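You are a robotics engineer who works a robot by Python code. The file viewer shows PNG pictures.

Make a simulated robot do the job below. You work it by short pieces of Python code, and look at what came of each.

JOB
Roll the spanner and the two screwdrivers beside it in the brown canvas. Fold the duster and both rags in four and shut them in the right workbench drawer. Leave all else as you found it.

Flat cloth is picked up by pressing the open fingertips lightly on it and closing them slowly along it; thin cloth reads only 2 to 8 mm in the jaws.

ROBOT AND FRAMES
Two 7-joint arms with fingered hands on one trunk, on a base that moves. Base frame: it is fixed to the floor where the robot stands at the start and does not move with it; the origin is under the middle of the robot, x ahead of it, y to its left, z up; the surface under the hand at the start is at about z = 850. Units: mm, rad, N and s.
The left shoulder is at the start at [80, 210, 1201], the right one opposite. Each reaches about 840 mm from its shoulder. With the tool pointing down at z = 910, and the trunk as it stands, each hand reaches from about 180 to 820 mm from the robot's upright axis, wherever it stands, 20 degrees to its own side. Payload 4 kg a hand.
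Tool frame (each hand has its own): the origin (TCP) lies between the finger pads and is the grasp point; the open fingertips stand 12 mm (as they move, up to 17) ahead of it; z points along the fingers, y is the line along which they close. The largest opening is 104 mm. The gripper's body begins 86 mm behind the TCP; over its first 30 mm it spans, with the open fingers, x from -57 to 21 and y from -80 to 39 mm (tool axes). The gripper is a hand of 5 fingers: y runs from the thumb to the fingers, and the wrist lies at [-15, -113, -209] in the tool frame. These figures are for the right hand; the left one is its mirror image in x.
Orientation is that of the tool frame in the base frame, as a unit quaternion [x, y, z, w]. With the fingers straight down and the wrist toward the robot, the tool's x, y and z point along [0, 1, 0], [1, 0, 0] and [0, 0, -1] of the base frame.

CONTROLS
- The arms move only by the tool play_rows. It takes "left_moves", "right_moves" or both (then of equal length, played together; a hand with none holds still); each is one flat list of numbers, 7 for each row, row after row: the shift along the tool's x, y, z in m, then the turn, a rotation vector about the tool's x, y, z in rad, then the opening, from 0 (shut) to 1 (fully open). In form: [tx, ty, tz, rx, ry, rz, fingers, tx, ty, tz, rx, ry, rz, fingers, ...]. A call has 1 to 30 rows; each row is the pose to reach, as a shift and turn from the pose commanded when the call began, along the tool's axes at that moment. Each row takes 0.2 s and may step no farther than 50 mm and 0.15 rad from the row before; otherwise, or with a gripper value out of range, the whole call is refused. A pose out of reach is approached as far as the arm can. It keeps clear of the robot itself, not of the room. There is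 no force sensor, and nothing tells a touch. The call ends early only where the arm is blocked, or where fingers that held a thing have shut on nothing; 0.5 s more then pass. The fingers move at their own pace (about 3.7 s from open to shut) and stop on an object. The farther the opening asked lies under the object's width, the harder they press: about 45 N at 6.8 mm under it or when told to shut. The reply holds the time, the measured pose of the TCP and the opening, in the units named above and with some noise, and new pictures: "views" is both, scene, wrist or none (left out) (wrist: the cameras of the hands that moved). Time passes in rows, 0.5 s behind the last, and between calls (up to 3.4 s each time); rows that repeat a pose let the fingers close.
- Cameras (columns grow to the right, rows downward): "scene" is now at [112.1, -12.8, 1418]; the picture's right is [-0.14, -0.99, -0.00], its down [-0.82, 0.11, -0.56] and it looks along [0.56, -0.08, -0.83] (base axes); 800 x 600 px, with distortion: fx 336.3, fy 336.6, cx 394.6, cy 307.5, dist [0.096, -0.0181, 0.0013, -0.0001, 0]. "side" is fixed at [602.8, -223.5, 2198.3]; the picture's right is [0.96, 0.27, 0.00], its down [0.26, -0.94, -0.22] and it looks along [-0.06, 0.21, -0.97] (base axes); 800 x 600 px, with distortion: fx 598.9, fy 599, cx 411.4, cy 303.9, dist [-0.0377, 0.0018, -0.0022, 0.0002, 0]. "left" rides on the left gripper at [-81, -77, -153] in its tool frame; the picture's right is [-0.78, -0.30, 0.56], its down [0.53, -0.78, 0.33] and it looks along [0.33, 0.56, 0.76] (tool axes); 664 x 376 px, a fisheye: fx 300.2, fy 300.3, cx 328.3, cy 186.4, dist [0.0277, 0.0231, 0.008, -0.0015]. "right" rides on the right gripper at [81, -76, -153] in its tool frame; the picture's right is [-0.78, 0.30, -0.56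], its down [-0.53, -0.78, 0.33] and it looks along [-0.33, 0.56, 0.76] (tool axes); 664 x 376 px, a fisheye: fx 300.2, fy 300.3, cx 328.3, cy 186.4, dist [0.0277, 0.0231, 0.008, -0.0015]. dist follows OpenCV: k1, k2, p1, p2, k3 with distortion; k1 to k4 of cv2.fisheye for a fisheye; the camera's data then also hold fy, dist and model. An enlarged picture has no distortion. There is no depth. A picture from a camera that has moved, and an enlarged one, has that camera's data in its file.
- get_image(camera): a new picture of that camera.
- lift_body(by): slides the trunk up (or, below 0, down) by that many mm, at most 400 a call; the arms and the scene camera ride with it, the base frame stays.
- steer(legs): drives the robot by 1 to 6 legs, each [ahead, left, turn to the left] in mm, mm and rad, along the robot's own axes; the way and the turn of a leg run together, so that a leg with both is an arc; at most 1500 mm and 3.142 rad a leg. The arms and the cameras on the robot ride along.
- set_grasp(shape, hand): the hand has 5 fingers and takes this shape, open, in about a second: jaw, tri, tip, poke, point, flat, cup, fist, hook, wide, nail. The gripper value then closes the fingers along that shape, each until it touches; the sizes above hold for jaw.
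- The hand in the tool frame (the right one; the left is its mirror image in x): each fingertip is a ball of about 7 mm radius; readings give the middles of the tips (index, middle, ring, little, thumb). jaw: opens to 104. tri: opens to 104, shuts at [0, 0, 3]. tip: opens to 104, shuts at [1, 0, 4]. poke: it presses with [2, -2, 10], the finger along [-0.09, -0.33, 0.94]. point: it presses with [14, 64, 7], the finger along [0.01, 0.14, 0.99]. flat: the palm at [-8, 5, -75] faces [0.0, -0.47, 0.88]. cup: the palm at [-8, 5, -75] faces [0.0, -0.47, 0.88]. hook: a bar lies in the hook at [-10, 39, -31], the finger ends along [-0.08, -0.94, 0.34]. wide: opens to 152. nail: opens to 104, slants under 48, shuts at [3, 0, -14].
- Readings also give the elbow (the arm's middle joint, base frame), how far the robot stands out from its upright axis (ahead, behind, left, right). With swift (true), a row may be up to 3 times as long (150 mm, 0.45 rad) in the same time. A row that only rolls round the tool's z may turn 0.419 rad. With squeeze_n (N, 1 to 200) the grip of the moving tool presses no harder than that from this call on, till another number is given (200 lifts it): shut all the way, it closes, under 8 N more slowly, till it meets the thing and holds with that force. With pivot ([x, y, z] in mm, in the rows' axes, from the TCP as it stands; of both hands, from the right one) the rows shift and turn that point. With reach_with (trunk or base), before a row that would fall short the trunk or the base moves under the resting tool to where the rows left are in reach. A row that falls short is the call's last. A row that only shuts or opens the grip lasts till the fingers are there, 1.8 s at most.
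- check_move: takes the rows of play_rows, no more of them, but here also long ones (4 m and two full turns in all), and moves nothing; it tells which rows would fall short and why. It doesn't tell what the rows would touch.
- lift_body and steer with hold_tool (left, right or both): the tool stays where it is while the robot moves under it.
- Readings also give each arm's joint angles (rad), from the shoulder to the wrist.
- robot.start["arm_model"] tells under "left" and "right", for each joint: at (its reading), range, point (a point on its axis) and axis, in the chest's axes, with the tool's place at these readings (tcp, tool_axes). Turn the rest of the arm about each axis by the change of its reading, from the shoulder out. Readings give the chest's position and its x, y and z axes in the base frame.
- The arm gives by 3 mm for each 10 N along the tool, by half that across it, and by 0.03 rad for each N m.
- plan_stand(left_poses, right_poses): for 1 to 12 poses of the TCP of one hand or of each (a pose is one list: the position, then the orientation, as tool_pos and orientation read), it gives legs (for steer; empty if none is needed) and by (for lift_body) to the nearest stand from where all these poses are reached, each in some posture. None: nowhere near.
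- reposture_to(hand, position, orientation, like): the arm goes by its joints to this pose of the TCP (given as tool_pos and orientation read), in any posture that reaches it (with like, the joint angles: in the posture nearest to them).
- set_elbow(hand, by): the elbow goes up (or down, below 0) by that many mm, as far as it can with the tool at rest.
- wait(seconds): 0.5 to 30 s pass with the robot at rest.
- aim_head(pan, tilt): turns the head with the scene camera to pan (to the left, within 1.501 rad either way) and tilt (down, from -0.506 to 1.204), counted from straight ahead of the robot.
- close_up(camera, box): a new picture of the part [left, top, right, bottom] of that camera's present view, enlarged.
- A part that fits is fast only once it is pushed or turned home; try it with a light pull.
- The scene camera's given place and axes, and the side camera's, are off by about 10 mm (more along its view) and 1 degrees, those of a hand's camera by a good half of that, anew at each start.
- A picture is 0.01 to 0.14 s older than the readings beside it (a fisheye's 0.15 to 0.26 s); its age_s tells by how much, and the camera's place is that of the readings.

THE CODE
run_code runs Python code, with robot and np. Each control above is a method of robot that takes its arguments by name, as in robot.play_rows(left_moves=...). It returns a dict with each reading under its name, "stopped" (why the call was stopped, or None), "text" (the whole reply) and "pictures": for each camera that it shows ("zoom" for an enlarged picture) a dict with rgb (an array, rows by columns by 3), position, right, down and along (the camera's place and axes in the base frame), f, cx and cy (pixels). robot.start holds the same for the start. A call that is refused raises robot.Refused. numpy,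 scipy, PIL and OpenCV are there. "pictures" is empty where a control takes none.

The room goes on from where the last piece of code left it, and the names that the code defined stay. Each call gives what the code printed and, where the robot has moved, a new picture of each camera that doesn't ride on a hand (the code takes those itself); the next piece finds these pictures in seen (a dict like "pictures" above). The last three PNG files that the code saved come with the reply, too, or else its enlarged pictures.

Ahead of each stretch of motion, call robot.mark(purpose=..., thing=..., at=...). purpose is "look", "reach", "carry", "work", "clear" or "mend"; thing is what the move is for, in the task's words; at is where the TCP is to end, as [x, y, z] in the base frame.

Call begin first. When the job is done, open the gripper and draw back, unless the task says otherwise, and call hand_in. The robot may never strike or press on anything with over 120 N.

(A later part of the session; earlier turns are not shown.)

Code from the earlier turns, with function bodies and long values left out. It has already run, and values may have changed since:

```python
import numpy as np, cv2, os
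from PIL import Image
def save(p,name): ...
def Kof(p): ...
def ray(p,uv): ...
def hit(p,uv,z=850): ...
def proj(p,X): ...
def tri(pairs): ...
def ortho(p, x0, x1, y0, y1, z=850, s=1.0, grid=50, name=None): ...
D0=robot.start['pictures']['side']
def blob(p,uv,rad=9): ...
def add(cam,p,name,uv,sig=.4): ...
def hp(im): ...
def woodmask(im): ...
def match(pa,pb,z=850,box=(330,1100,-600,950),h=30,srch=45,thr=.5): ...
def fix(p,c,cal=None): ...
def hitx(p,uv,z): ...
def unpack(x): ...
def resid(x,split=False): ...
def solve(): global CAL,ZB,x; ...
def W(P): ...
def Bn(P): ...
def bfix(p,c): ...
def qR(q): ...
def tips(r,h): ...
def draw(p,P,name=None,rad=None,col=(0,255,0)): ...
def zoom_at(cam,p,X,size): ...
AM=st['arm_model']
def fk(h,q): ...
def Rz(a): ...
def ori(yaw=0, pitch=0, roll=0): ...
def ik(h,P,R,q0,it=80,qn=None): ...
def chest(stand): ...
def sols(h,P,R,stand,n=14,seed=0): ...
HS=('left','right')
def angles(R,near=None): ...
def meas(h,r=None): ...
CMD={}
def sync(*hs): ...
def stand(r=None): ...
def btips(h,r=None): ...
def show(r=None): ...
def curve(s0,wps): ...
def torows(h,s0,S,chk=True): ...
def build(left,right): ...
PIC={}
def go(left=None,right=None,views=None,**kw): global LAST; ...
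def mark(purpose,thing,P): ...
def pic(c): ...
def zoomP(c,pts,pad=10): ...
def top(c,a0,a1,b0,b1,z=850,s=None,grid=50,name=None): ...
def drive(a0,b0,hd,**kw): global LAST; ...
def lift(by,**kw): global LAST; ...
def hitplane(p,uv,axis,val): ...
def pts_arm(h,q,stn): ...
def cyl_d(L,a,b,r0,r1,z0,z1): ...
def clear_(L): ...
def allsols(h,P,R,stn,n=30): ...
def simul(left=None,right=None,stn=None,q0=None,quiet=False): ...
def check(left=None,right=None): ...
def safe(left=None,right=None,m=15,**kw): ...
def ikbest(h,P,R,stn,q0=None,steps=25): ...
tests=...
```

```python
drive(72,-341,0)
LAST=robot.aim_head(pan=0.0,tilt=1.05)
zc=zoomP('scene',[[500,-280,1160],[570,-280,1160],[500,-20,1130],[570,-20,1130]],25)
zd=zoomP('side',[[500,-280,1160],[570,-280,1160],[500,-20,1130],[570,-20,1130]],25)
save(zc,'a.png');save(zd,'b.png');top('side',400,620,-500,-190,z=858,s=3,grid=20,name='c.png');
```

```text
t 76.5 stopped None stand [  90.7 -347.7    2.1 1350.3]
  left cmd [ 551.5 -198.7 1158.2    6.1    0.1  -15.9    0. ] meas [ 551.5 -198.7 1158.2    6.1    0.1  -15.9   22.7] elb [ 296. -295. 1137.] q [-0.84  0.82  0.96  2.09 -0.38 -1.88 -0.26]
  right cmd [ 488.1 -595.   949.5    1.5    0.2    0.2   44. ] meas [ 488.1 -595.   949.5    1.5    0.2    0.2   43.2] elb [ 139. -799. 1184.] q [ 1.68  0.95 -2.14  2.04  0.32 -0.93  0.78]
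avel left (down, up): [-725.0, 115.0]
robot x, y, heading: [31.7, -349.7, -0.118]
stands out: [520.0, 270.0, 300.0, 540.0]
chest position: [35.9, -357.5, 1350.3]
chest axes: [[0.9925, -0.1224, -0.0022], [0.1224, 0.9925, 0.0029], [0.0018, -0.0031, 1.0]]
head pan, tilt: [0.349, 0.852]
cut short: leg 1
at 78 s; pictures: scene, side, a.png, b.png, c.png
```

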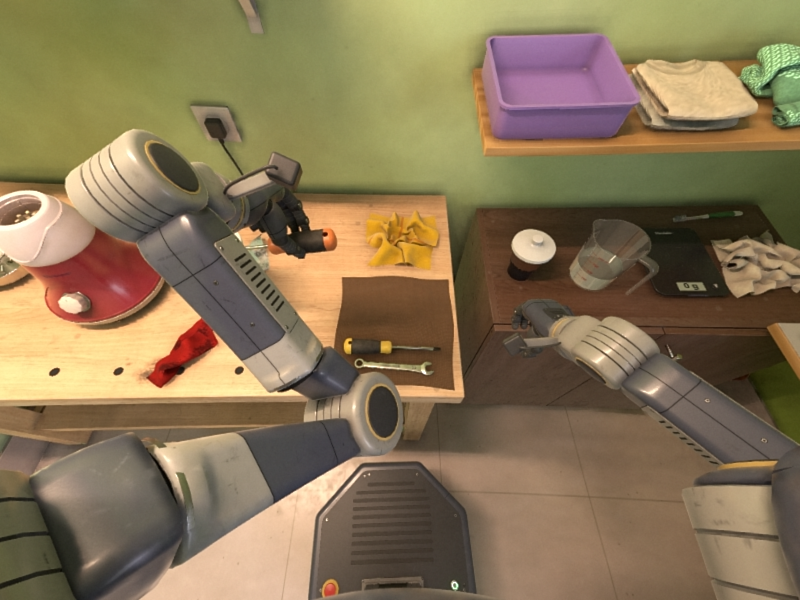

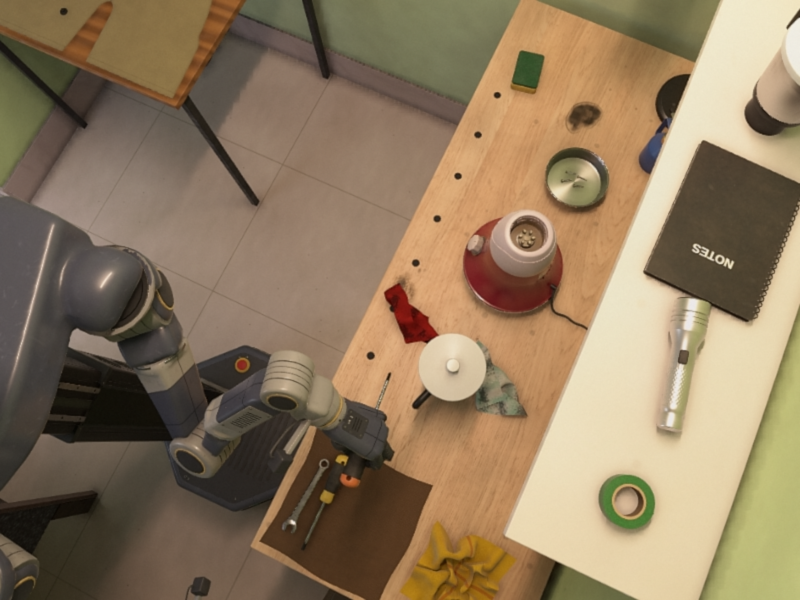

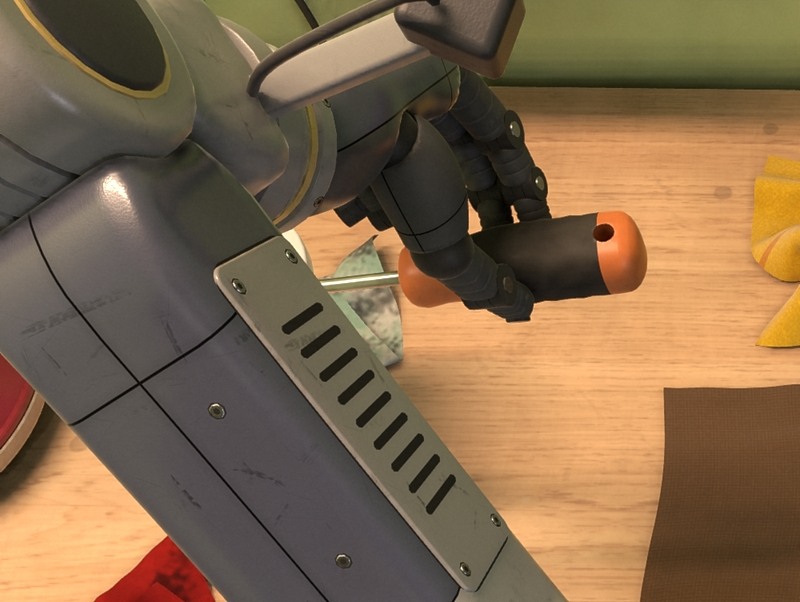

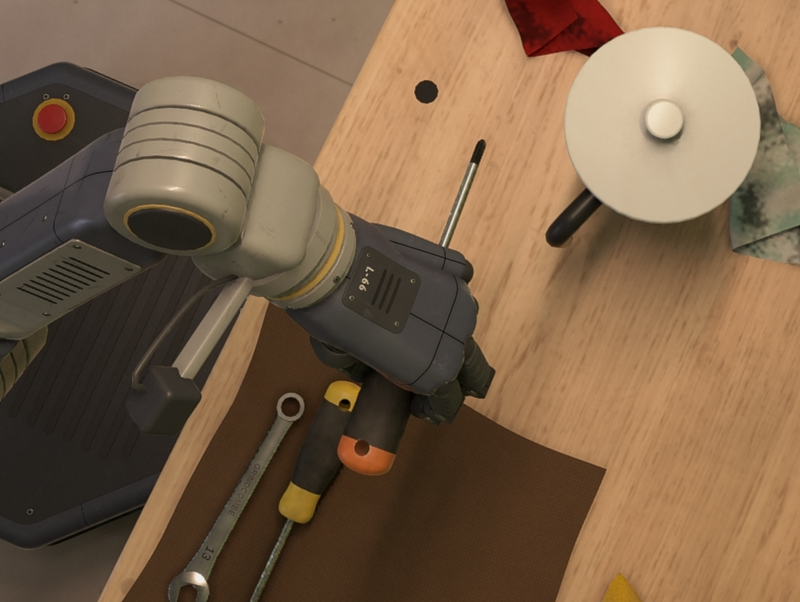

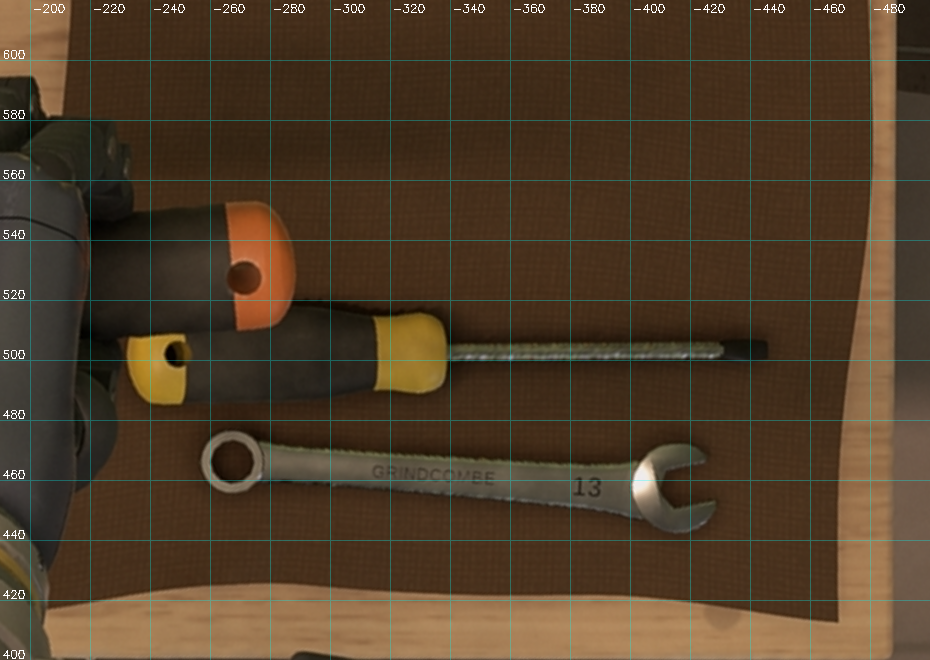

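```python
print(LAST['text']);sync();show()
print('hole',tri([(zc,(604,232)),(zd,(362,447))]),'tip',hit(zd,[(482,141)],1141),'butt',hit(zd,[(362,472)],1156),'neck',hitplane(zc,[(400,278),(322,284)],0,545))
dn=pic('side');df=np.abs(dn['rgb'].astype(int)-D0['rgb'].astype(int)).max(2).astype(np.uint8)
Image.fromarray(np.clip(df.astype(int)*3,0,255).astype(np.uint8)).save('a.png')
```

```text
t: 77.8
left_tool_pos: [514.4, -280.3, 1158.1]
left_orientation: [0.717, 0.683, -0.1, 0.096]
left_grip_width: 22.7
left_shape: tri
left_fingertips: [[-8.7, 18.8, 4.1], [8.2, 17.4, 3.2], [25.7, -4.3, -65.9], [36.7, -5.9, -71.4], [-0.5, -22.1, 3.2]]
left_joint angles: [-0.838, 0.82, 0.958, 2.086, -0.377, -1.88, -0.255]
left_elbow: [246.0, -337.0, 1137.0]
right_tool_pos: [390.4, -662.3, 949.7]
right_orientation: [0.751, 0.66, 0.001, 0.0]
right_grip_width: 43.2
right_shape: jaw
right_fingertips: [[5.8, 29.4, 4.4], [-11.3, 29.7, 4.2], [-27.6, 29.6, -1.0], [-42.9, 31.5, -12.1], [0.0, -30.6, 3.2]]
right_joint angles: [1.677, 0.949, -2.138, 2.033, 0.319, -0.93, 0.782]
right_elbow: [14.0, -811.0, 1184.0]
trunk travel left (down, up): [-725.0, 115.0]
robot x, y, heading: [31.7, -349.3, -0.118]
stands out: [520.0, 270.0, 300.0, 540.0]
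chest position: [35.8, -354.8, 1350.3]
chest axes: [[0.9924, -0.1226, -0.0019], [0.1226, 0.9925, 0.0011], [0.0017, -0.0013, 1.0]]
head pan, tilt: [-0.002, 1.051]
t 77.8 stopped None stand [  90.2 -345.     2.1 1350.3]
  left cmd [ 551.5 -197.5 1158.1    6.1    0.1  -15.9    0. ] meas [ 551.5 -197.5 1158.1    6.1    0.1  -15.9   22.7] elb [ 295. -295. 1137.] q [-0.84  0.82  0.96  2.09 -0.38 -1.88 -0.26]
  right cmd [ 488.  -594.   949.7    1.5    0.1    0.1   44. ] meas [ 488.  -594.   949.7    1.5    0.1    0.1   43.2] elb [ 139. -799. 1184.] q [ 1.68  0.95 -2.14  2.03  0.32 -0.93  0.78]
hole (array([ 551.5, -238.6, 1171.8]), [0.3, 0.3]) tip [[ 536.2  -50.8 1141. ]] butt [[ 556.3 -252.3 1156. ]] neck [[ 545.  -149.6 1149.6]
 [ 545.  -115.1 1145.3]]
at 78 s; pictures: a.png
```

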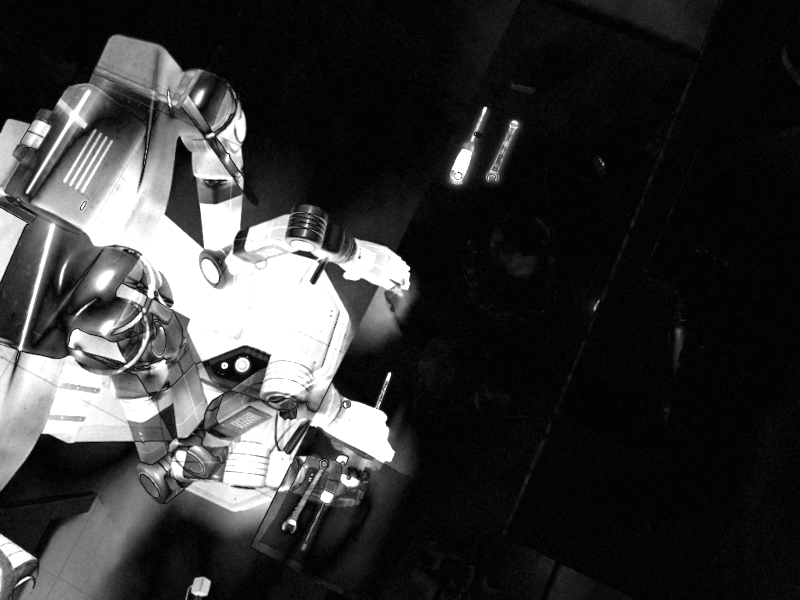

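```python
lift(-110)
safe([(7,[544,-360,940,3,0,-15]),(4,[542,-391,885,2,0,-14.5]),(3,[542,-391,868.5,2,0,-14.5])],m=10)
print(btips('left'));save(pic('left'),'a.png');top('right',400,620,-500,-190,z=860,s=3,grid=20,name='b.png');
```

```text
t 79.7 stopped None stand [  89.8 -344.8    2.1 1240.6]
  left cmd [ 551.5 -197.3 1048.4    6.1    0.1  -16.     0. ] meas [ 551.5 -197.3 1048.4    6.1    0.1  -16.    22.7] elb [ 295. -295. 1027.] q [-0.84  0.82  0.96  2.09 -0.38 -1.88 -0.25]
  right cmd [ 487.5 -593.4  840.5    1.5    0.2    0.1   44. ] meas [ 487.5 -593.4  840.5    1.5    0.2    0.1   43.2] elb [ 139. -799. 1075.] q [ 1.68  0.95 -2.14  2.04  0.32 -0.93  0.78]
left err 0.0 margin 0.18 {'jar': 74, 'bench': 47} q [-1.48  0.42  1.05  1.66 -0.4  -1.18  0.45] elb [ 157. -245.  962.]
right err 0 margin 0.19 {'bench': 32} q [ 1.68  0.95 -2.14  2.04  0.32 -0.93  0.78] elb [ 141. -799. 1075.]
arm-arm 58
14 rows in reach
["left joints allow a turn about the tool's z of: [3.665, -2.793]"]
t 82.7 stopped None stand [  89.5 -345.1    2.1 1240. ]
  left cmd [ 542.  -391.   868.5    2.     0.   -14.5    0. ] meas [ 541.2 -391.1  868.4    2.2   -0.1  -14.4   22.7] elb [ 156. -242.  961.] q [-1.49  0.41  1.04  1.68 -0.4  -1.18  0.46]
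  right cmd [ 487.5 -593.4  840.5    1.5    0.2    0.1   44. ] meas [ 487.5 -593.4  839.8    1.5    0.1    0.1   43.2] elb [ 140. -799. 1074.] q [ 1.67  0.95 -2.14  2.04  0.32 -0.93  0.78]
[[ 560.36 -399.81  866.58]
 [ 559.29 -382.33  863.63]
 [ 535.4  -349.98  925.83]
 [ 533.35 -338.03  928.42]
 [ 519.3  -393.95  865.74]]
at 83 s; pictures: scene, side, a.png, b.png
```

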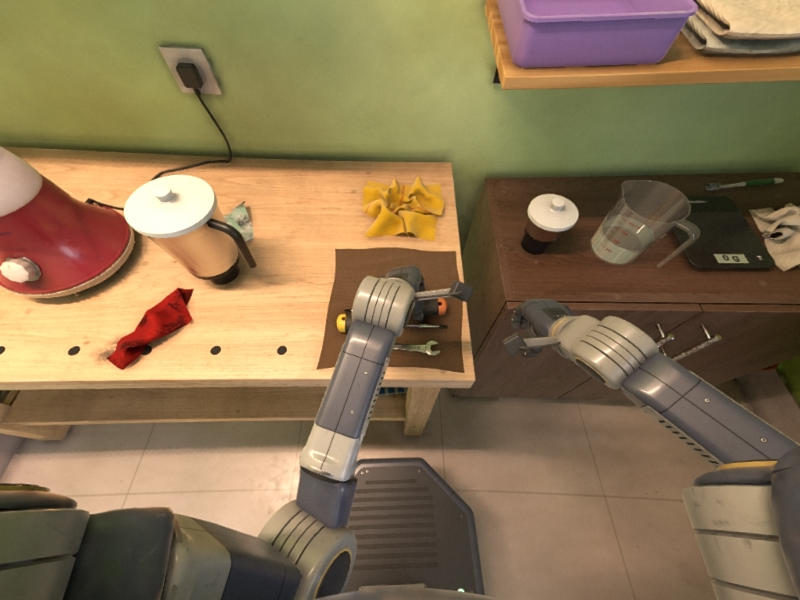

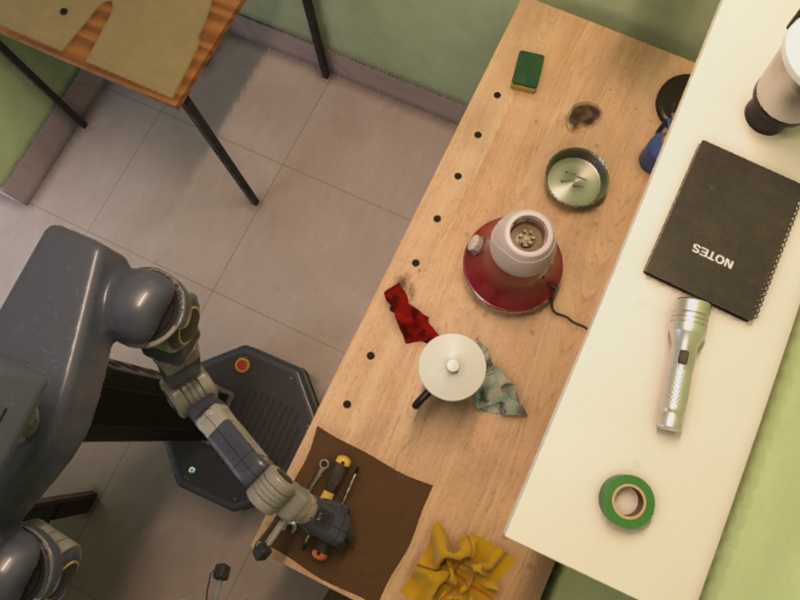

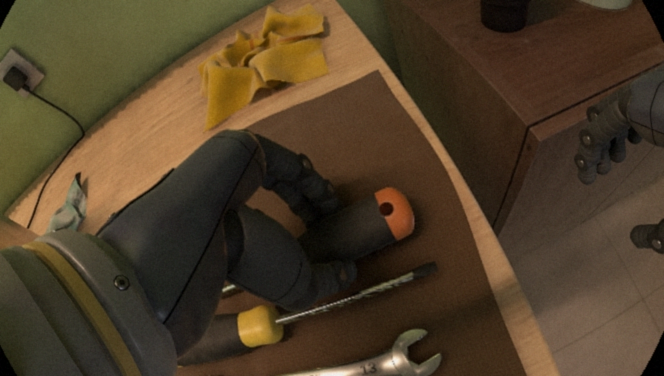

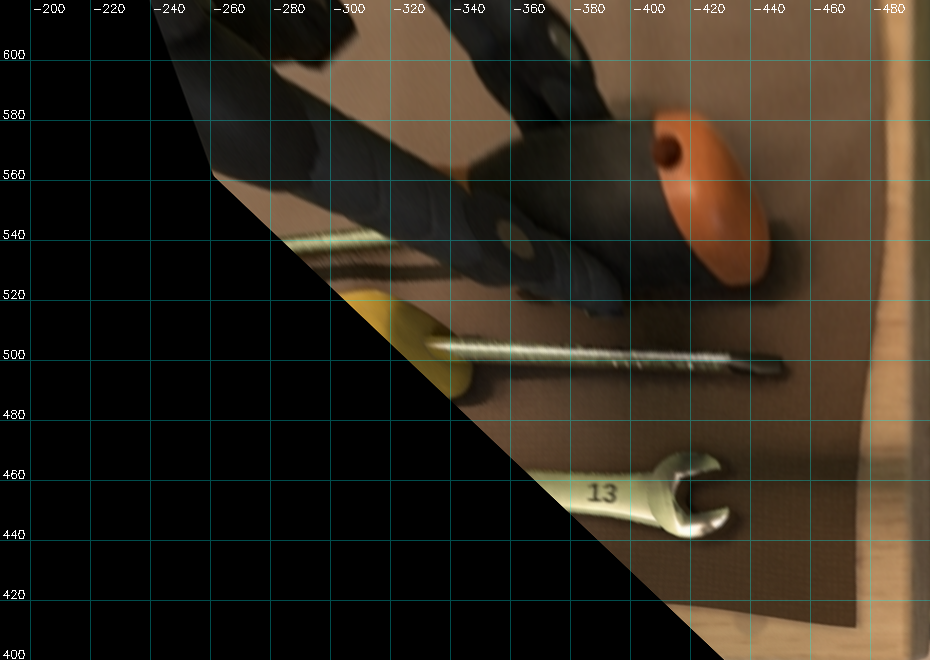

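```python
mark('clear','orange screwdriver',[540,-385,915])
go([(1,[None]*6+[37])])
LAST=robot.set_grasp(shape='tri',hand='right');CMD['right'][6]=104
mark('reach','brown canvas',[447,-216,860])
wl=[(4,[540,-386,912,1,0,-12,37]),(7,[468,-240,925,-8,0,-5,31]),(5,[447,-216,882,-10,0,-2,31])]
wr=[(6,[478,-585,905,3,0,0,71]),(6,[448,-480,915,8,0,2,38]),(4,[441,-455,882,10,0,2,31])]
safe(wl,wr,m=5)
print(btips('left'),btips('right'))
p=top('side',400,620,-500,-180,z=852,s=3,grid=20,name='a.png')
for h,n in(('left','b.png'),('right','c.png')):
    T=btips(h);c=T[[0,1,4]].mean(0);z=zoomP(h,[c+[i,j,k] for i in(-50,60) for j in(-45,45) for k in(-35,0)],5)
    T2=T[[0,1,4]].copy();T2[:,2]=851;im=draw(z,T[[0,1,4]],rad=7);z2=dict(z,rgb=im);draw(z2,T2,n,col=(255,0,0))
```

```text
["left joints allow a turn about the tool's z of: [3.665, -2.793]"]
t 84.2 stopped None stand [  89.5 -345.1    2.1 1240. ]
  left cmd [ 542.  -391.   868.5    2.     0.   -14.5   37. ] meas [ 541.1 -390.9  868.3    2.2   -0.1  -14.4   35.9] elb [ 156. -242.  961.] q [-1.49  0.41  1.04  1.68 -0.4  -1.19  0.46]
  right cmd [ 487.5 -593.4  840.5    1.5    0.2    0.1   44. ] meas [ 487.5 -593.5  839.7    1.5    0.1    0.1   43.2] elb [ 140. -799. 1074.] q [ 1.67  0.95 -2.14  2.04  0.32 -0.93  0.78]
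left err 0.0 margin 0.35 {'bench': 57} q [-1.45 -0.41  0.94  2.2   0.09 -1.33  0.47] elb [123.  -4. 970.]
right err 0.0 margin 0.19 {'bench': 38} q [ 1.35  0.79 -2.17  2.24  0.12 -1.3   1.  ] elb [ 216. -768. 1038.]
arm-arm 57
16 rows in reach
["left joints allow a turn about the tool's z of: [1.047, -3.84]", "right joints allow a turn about the tool's z of: [2.443, -0.873]"]
t 89.8 stopped None stand [  89.2 -343.8    2.1 1240.5]
  left cmd [ 447. -216.  882.  -10.    0.   -2.   31.] meas [ 446.4 -215.6  882.   -10.    -0.2   -2.3   30.8] elb [120.  -4. 971.] q [-1.41 -0.42  0.91  2.2   0.1  -1.32  0.46]
  right cmd [ 441. -455.  882.   10.    0.    2.   31.] meas [ 441.2 -455.8  881.8    9.9   -0.1    1.8   33.5] elb [ 215. -767. 1036.] q [ 1.34  0.78 -2.17  2.24  0.11 -1.31  1.  ]
[[ 467.09 -228.18  878.16]
 [ 469.82 -212.15  876.92]
 [ 444.7  -187.67  935.99]
 [ 445.7  -176.94  941.88]
 [ 423.15 -211.35  879.07]] [[ 462.63 -442.43  878.03]
 [ 464.99 -461.3   877.65]
 [ 438.44 -483.41  936.61]
 [ 440.72 -495.28  942.14]
 [ 417.6  -459.55  879.77]]
at 90 s; pictures: scene, side, a.png, b.png, c.png
```

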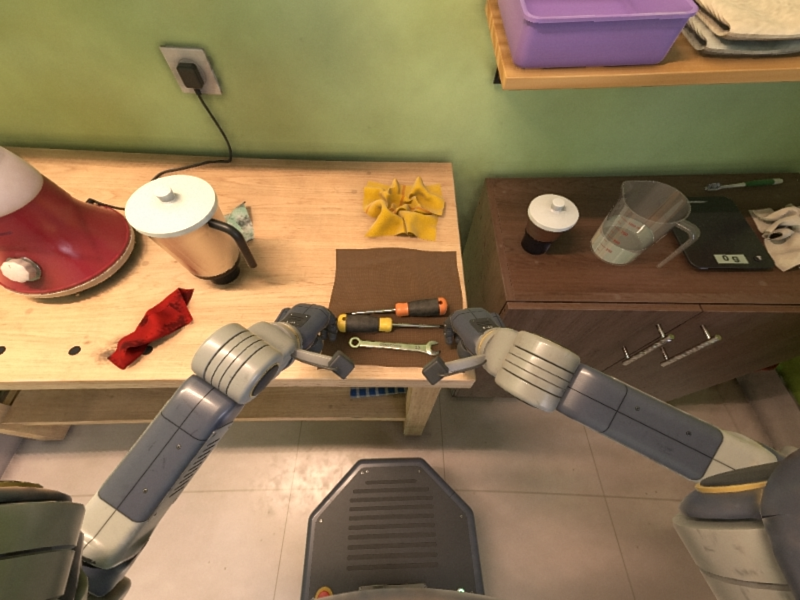

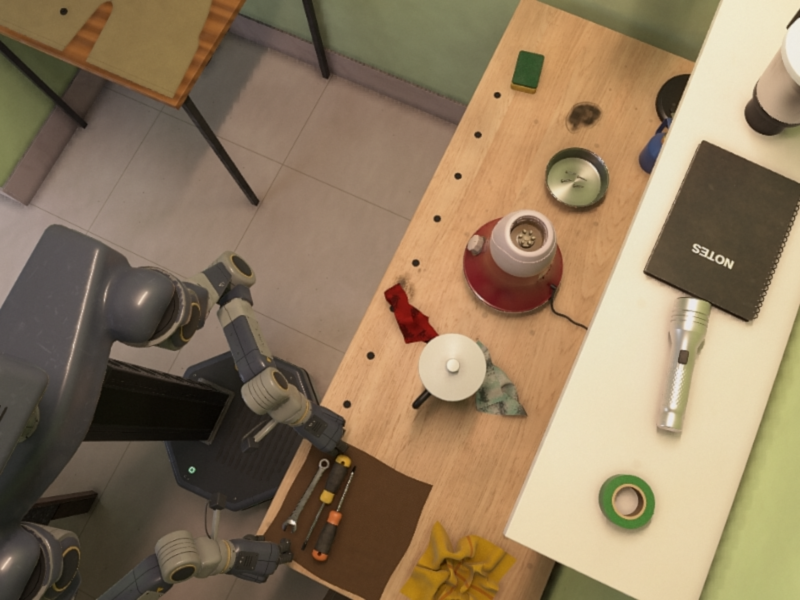

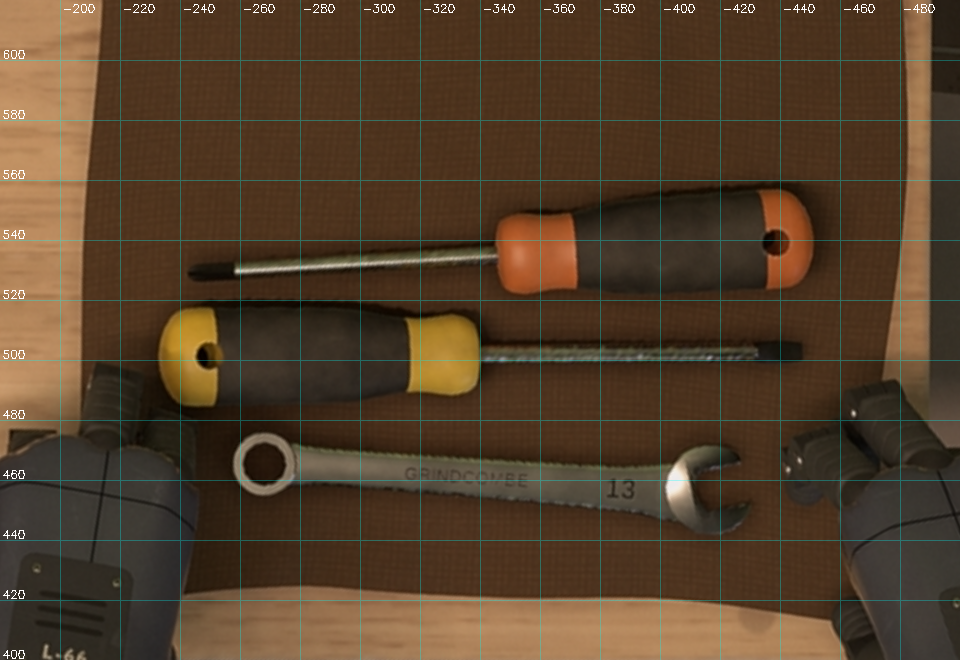

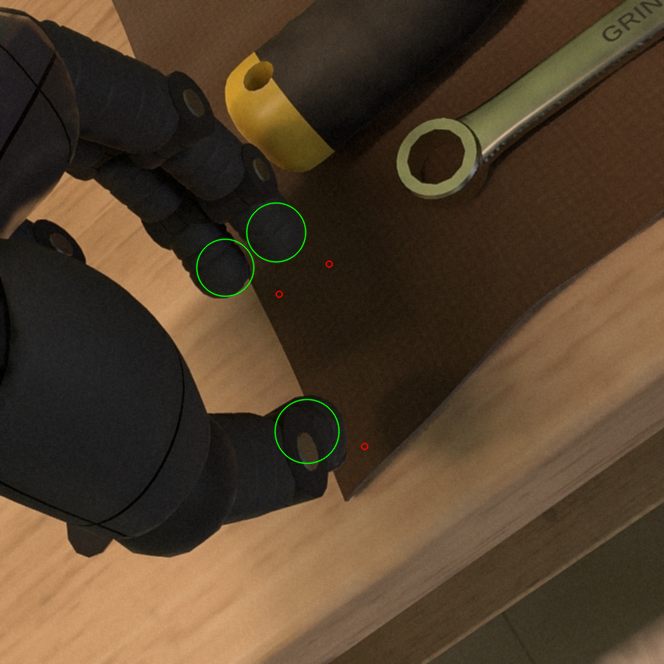

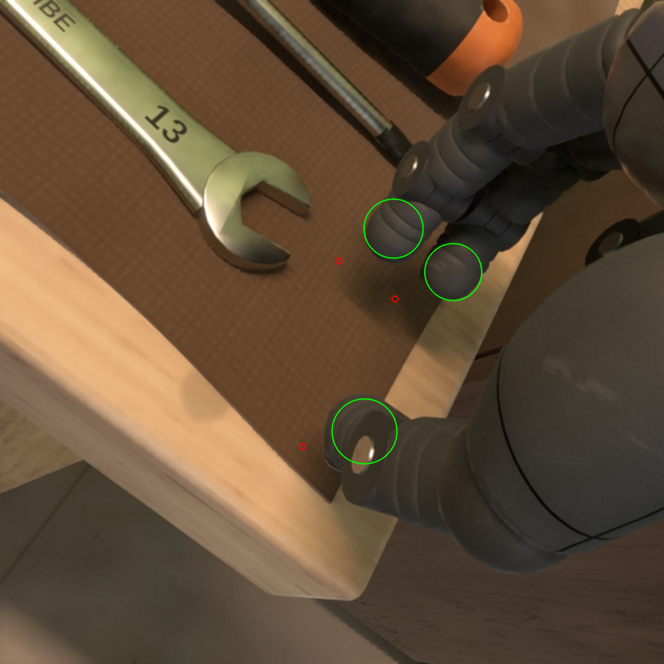

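```python
def ydir(h): return ori(*CMD[h][3:6])[:,1]
def look2(names=('b.png','c.png'),hs=HS,w=55,one=None):
    ims=[]
    for h in hs:
        T=btips(h);c=T[[0,1,4]].mean(0);z=zoomP(h,[c+[i,j,k] for i in(-w,w) for j in(-w,w) for k in(-20,15)],5);PIC[h+'z']=z;ims.append(z['rgb'])
    if one: Image.fromarray(np.hstack(ims)).save(one)
    else:
        for im,n in zip(ims,names): Image.fromarray(im).save(n)
go([(3,[448,-216,866]),(2,[448,-216,860.3])],[(3,[443,-455,866]),(2,[443,-455,860.3])])
print(btips('left')[[0,1,4]],btips('right')[[0,1,4]])
look2(one='a.png')
def closing(h,g0,adv,n=None,dz=0):
    gs=list(np.arange(g0-4.2,8,-4.2))+[4,0]
    out=[]
    for g in gs:
        s=CMD[h].copy();f=(g0-g)/g0;s[:3]+=ydir(h)*adv*f;s[2]+=dz*f;s[6]=g;out.append(s)
    out+= [out[-1]]*2
    return np.array(out)
mark('work','brown canvas',[459,-218,860])
go(closing('left',31,11),closing('right',31,11),squeeze_n=25)
print(btips('left')[[0,1,4]],btips('right')[[0,1,4]])
look2(one='b.png')
```

```text
["left joints allow a turn about the tool's z of: [1.222, -3.84]", "right joints allow a turn about the tool's z of: [2.443, -1.047]"]
t 91.4 stopped None stand [  88.9 -343.9    2.1 1240.2]
  left cmd [ 448.  -216.   860.3  -10.     0.    -2.    31. ] meas [ 447.7 -216.8  862.8  -10.    -0.2   -2.    30.2] elb [120.   6. 976.] q [-1.41 -0.45  0.87  2.15  0.08 -1.25  0.51]
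  right cmd [ 443.  -455.   860.3   10.     0.     2.    31. ] meas [ 443.4 -455.9  859.9    9.9   -0.1    1.8   23.5] elb [ 211. -769. 1036.] q [ 1.36  0.78 -2.23  2.18  0.07 -1.24  1.02]
[[ 468.4  -229.38  858.94]
 [ 470.77 -211.93  858.43]
 [ 424.46 -212.55  859.86]] [[ 455.61 -445.27  858.22]
 [ 458.58 -462.34  858.78]
 [ 439.92 -454.83  862.36]]
["left joints allow a turn about the tool's z of: [1.047, -3.84]", "right joints allow a turn about the tool's z of: [2.269, -1.047]"]
t 94.0 stopped None stand [  88.6 -343.8    2.1 1240.3]
  left cmd [ 458.8 -217.9  860.3  -10.     0.    -2.     0. ] meas [ 458.7 -218.   863.   -10.     0.1   -2.     0. ] elb [124.  -7. 969.] q [-1.43 -0.4   0.92  2.12  0.08 -1.25  0.46]
  right cmd [ 453.8 -453.1  860.3   10.     0.     2.     0. ] meas [ 454.4 -454.1  861.8    9.9    0.     1.8    5.4] elb [ 218. -764. 1032.] q [ 1.33  0.77 -2.17  2.16  0.1  -1.24  1.  ]
[[ 463.85 -228.4   858.04]
 [ 462.33 -209.94  858.2 ]
 [ 455.37 -218.91  859.75]] [[ 462.33 -443.62  857.88]
 [ 463.15 -458.83  858.71]
 [ 451.84 -449.86  862.74]]
at 94 s; pictures: scene, side, a.png, b.png
```

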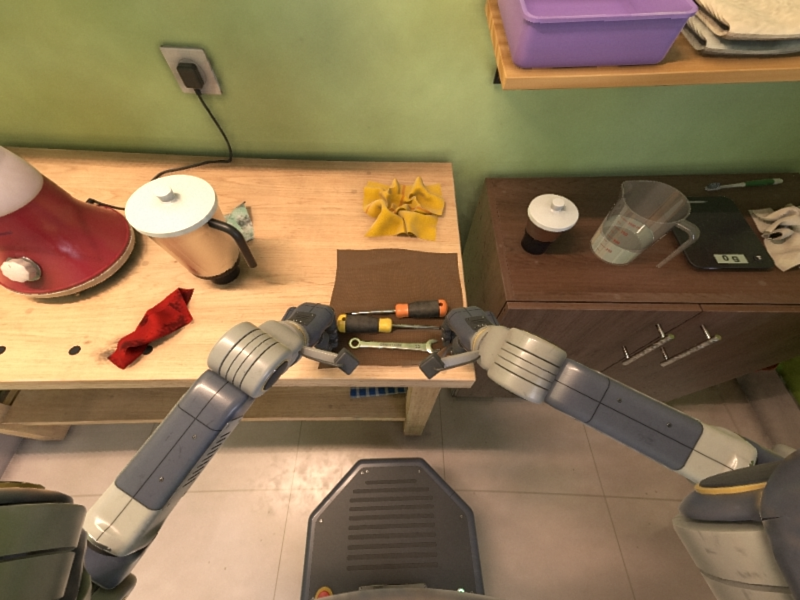

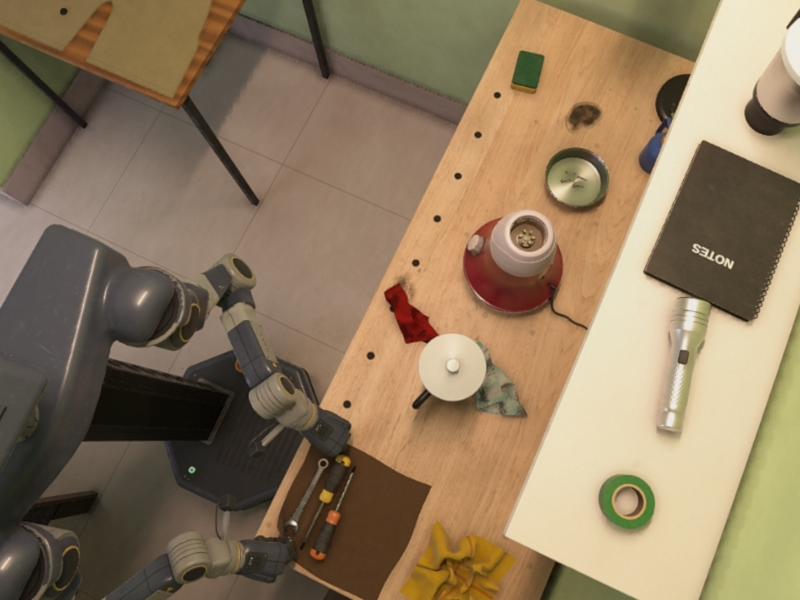

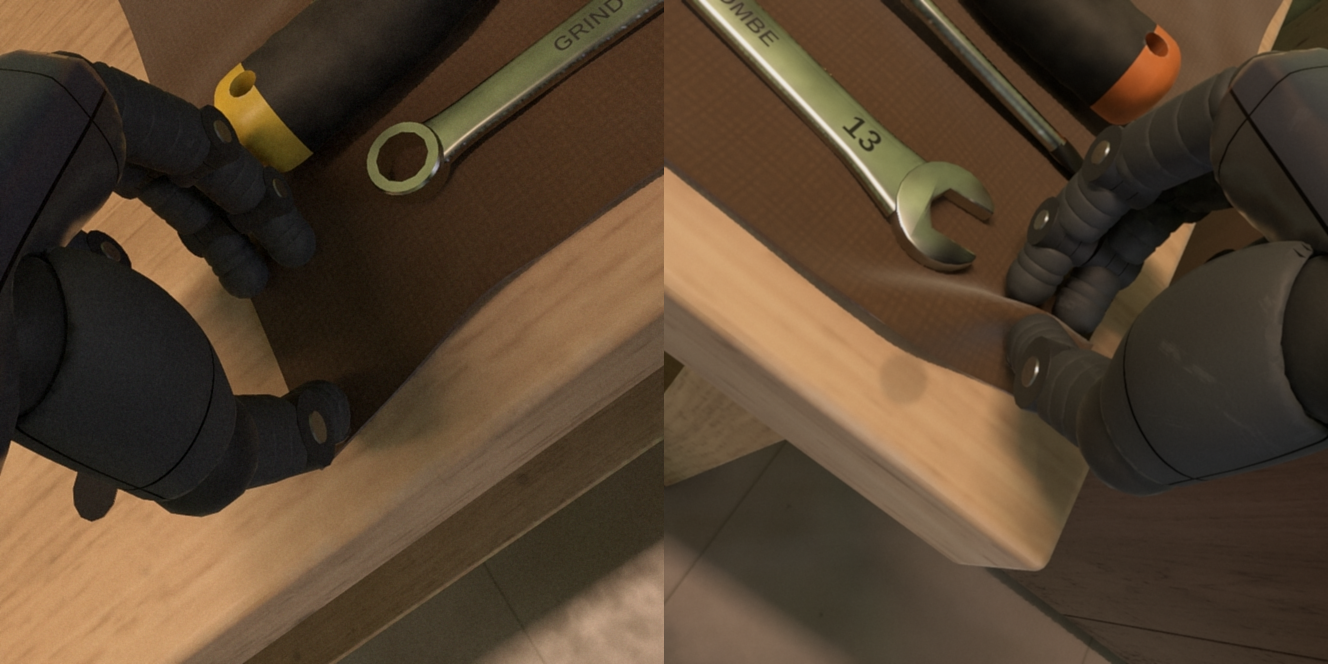

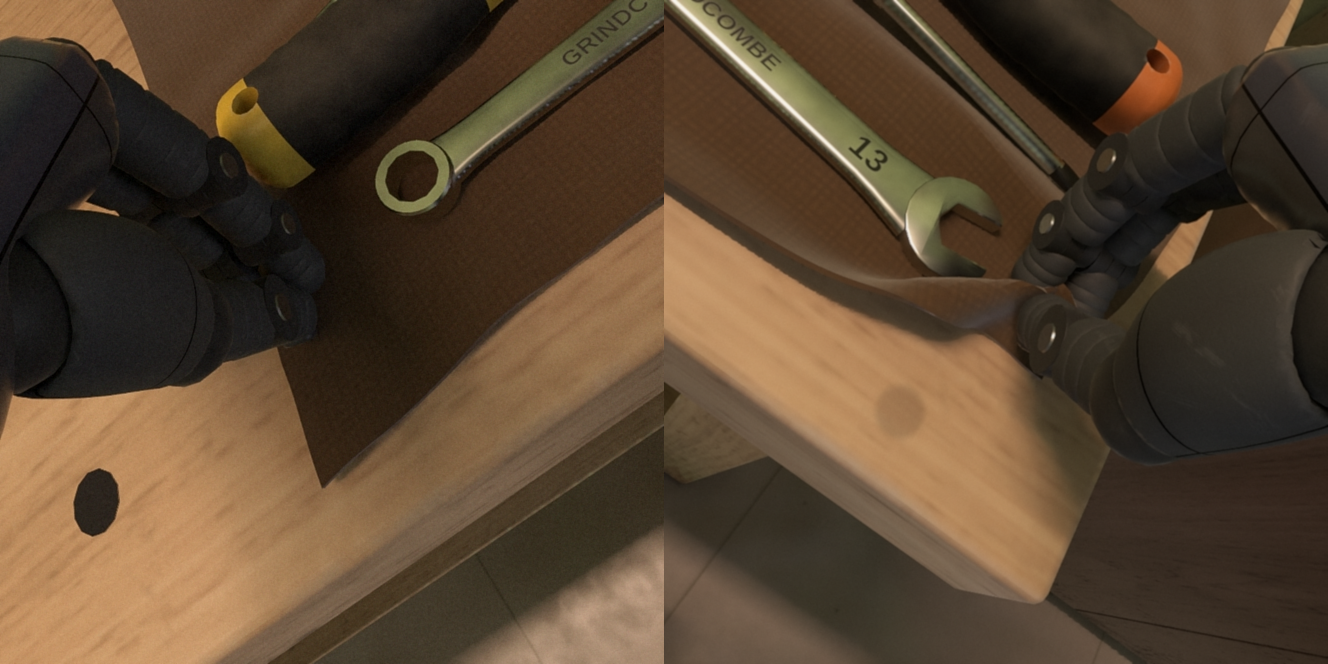

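```python
mark('mend','brown canvas',[456,-218,860])
go([(2,[457,-218,867,-10,1,-2,10]),(4,[447,-217,867,-10,4,-2,32]),(1,[447,-217,864]),(2,[447,-217,860.5])])
print(btips('left')[[0,1,4]])
look2(one='a.png')
```

```text
["left joints allow a turn about the tool's z of: [1.222, -4.014]"]
t 96.5 stopped None stand [  88.2 -343.8    2.1 1240.3]
  left cmd [ 447.  -217.   860.5  -10.     4.    -2.    32. ] meas [ 446.4 -217.1  864.    -9.9    3.8   -1.9   31.3] elb [108.  21. 986.] q [-1.36 -0.52  0.76  2.17  0.   -1.14  0.59]
  right cmd [ 453.8 -453.1  860.3   10.     0.     2.     0. ] meas [ 454.4 -454.3  862.1    9.9    0.     1.8    3.8] elb [ 218. -764. 1032.] q [ 1.33  0.77 -2.17  2.16  0.1  -1.24  1.  ]
[[ 467.25 -230.16  862.03]
 [ 470.34 -212.35  861.12]
 [ 423.38 -212.09  859.57]]
at 97 s; pictures: scene, side, a.png
```

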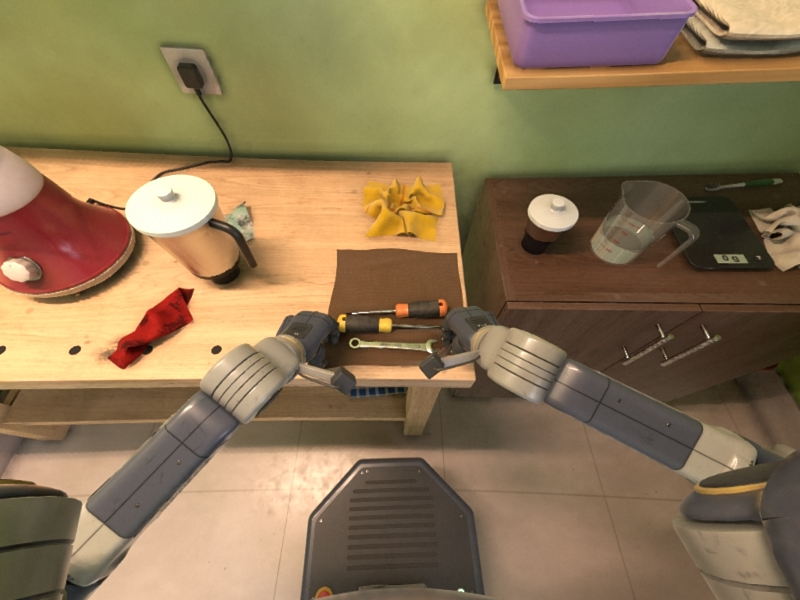

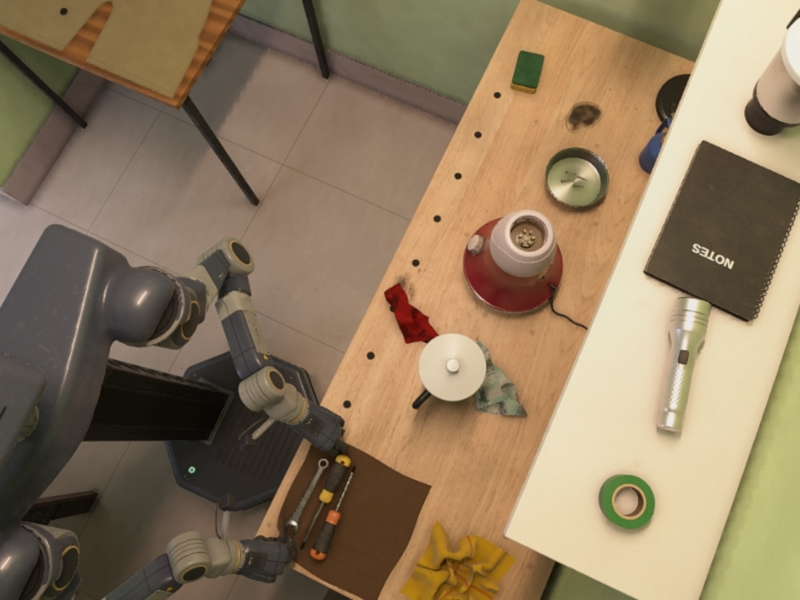

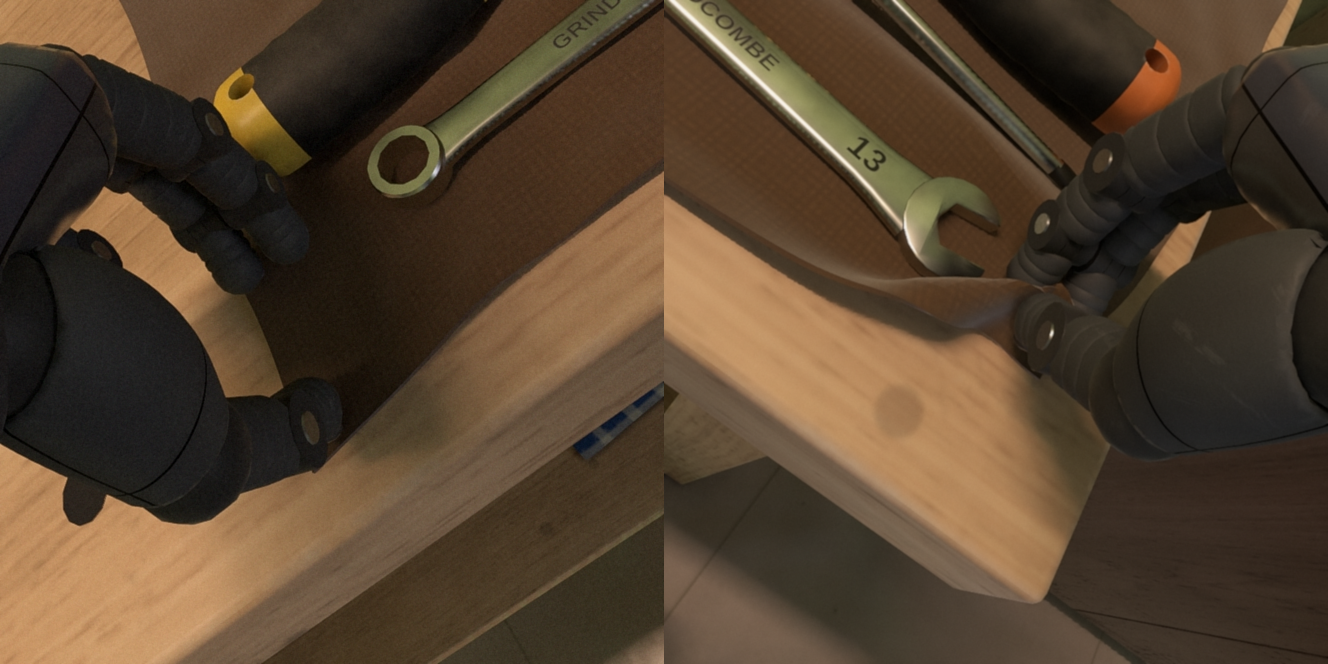

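```python
go(closing('left',32,9),squeeze_n=25)
print(btips('left')[[0,1,4]],btips('right')[[0,1,4]])
look2(one='a.png')
```

```text
["left joints allow a turn about the tool's z of: [1.222, -3.84]"]
t 98.8 stopped None stand [  88.6 -343.8    2.1 1239.9]
  left cmd [ 455.8 -218.6  861.1  -10.     4.    -2.     0. ] meas [ 456.  -218.8  863.3  -10.1    4.1   -1.9    0. ] elb [115.  15. 981.] q [-1.39 -0.49  0.81  2.15  0.02 -1.15  0.56]
  right cmd [ 453.8 -453.1  860.3   10.     0.     2.     0. ] meas [ 454.6 -454.2  862.     9.9    0.     1.8    3.8] elb [ 218. -764. 1032.] q [ 1.33  0.77 -2.17  2.16  0.1  -1.24  0.99]
[[ 457.16 -228.15  860.4 ]
 [ 458.66 -211.35  860.02]
 [ 453.05 -218.83  858.6 ]] [[ 462.44 -441.36  858.05]
 [ 463.37 -459.    858.91]
 [ 452.12 -450.88  861.22]]
at 99 s; pictures: scene, side, a.png
```

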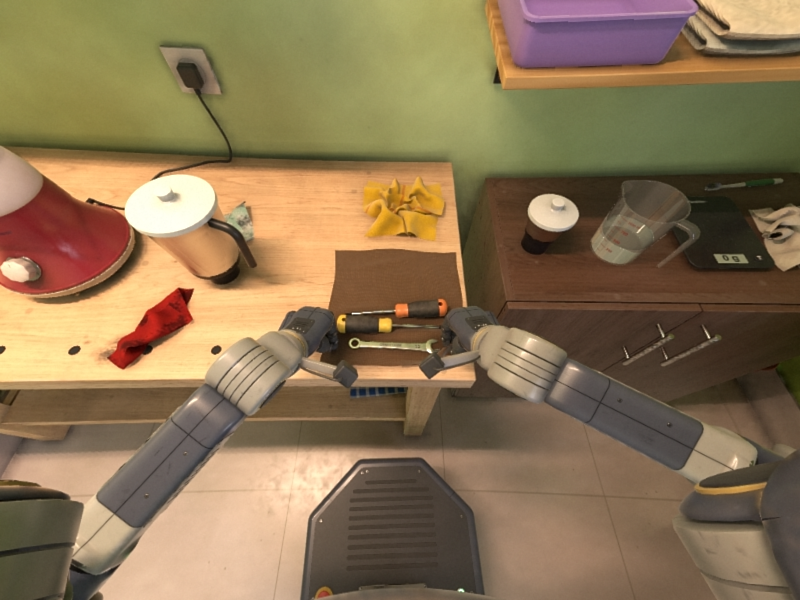

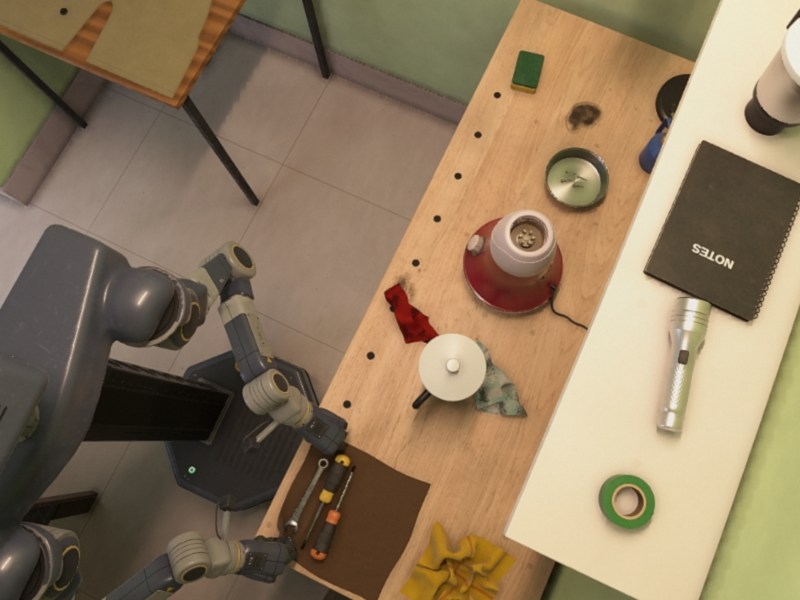

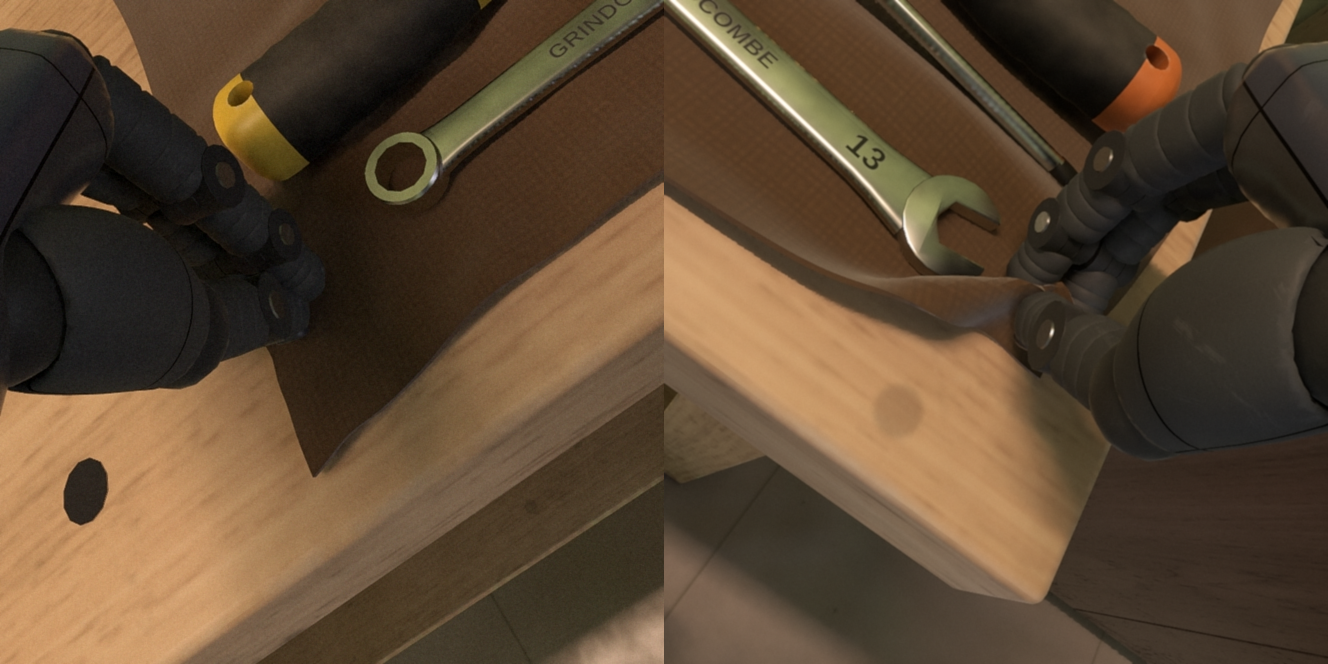

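```python
top('left',390,520,-300,-180,z=851,s=6,grid=10,name='a.png')
T=btips('left');z=zoomP('right',[T[4]+[i,j,k] for i in(-30,30) for j in(-20,20) for k in(-12,25)],3);save(z,'b.png')
T=btips('right');z=zoomP('left',[T[4]+[i,j,k] for i in(-30,30) for j in(-20,20) for k in(-12,25)],3);save(z,'c.png')
```

```text
at 99 s; pictures: a.png, b.png, c.png
```

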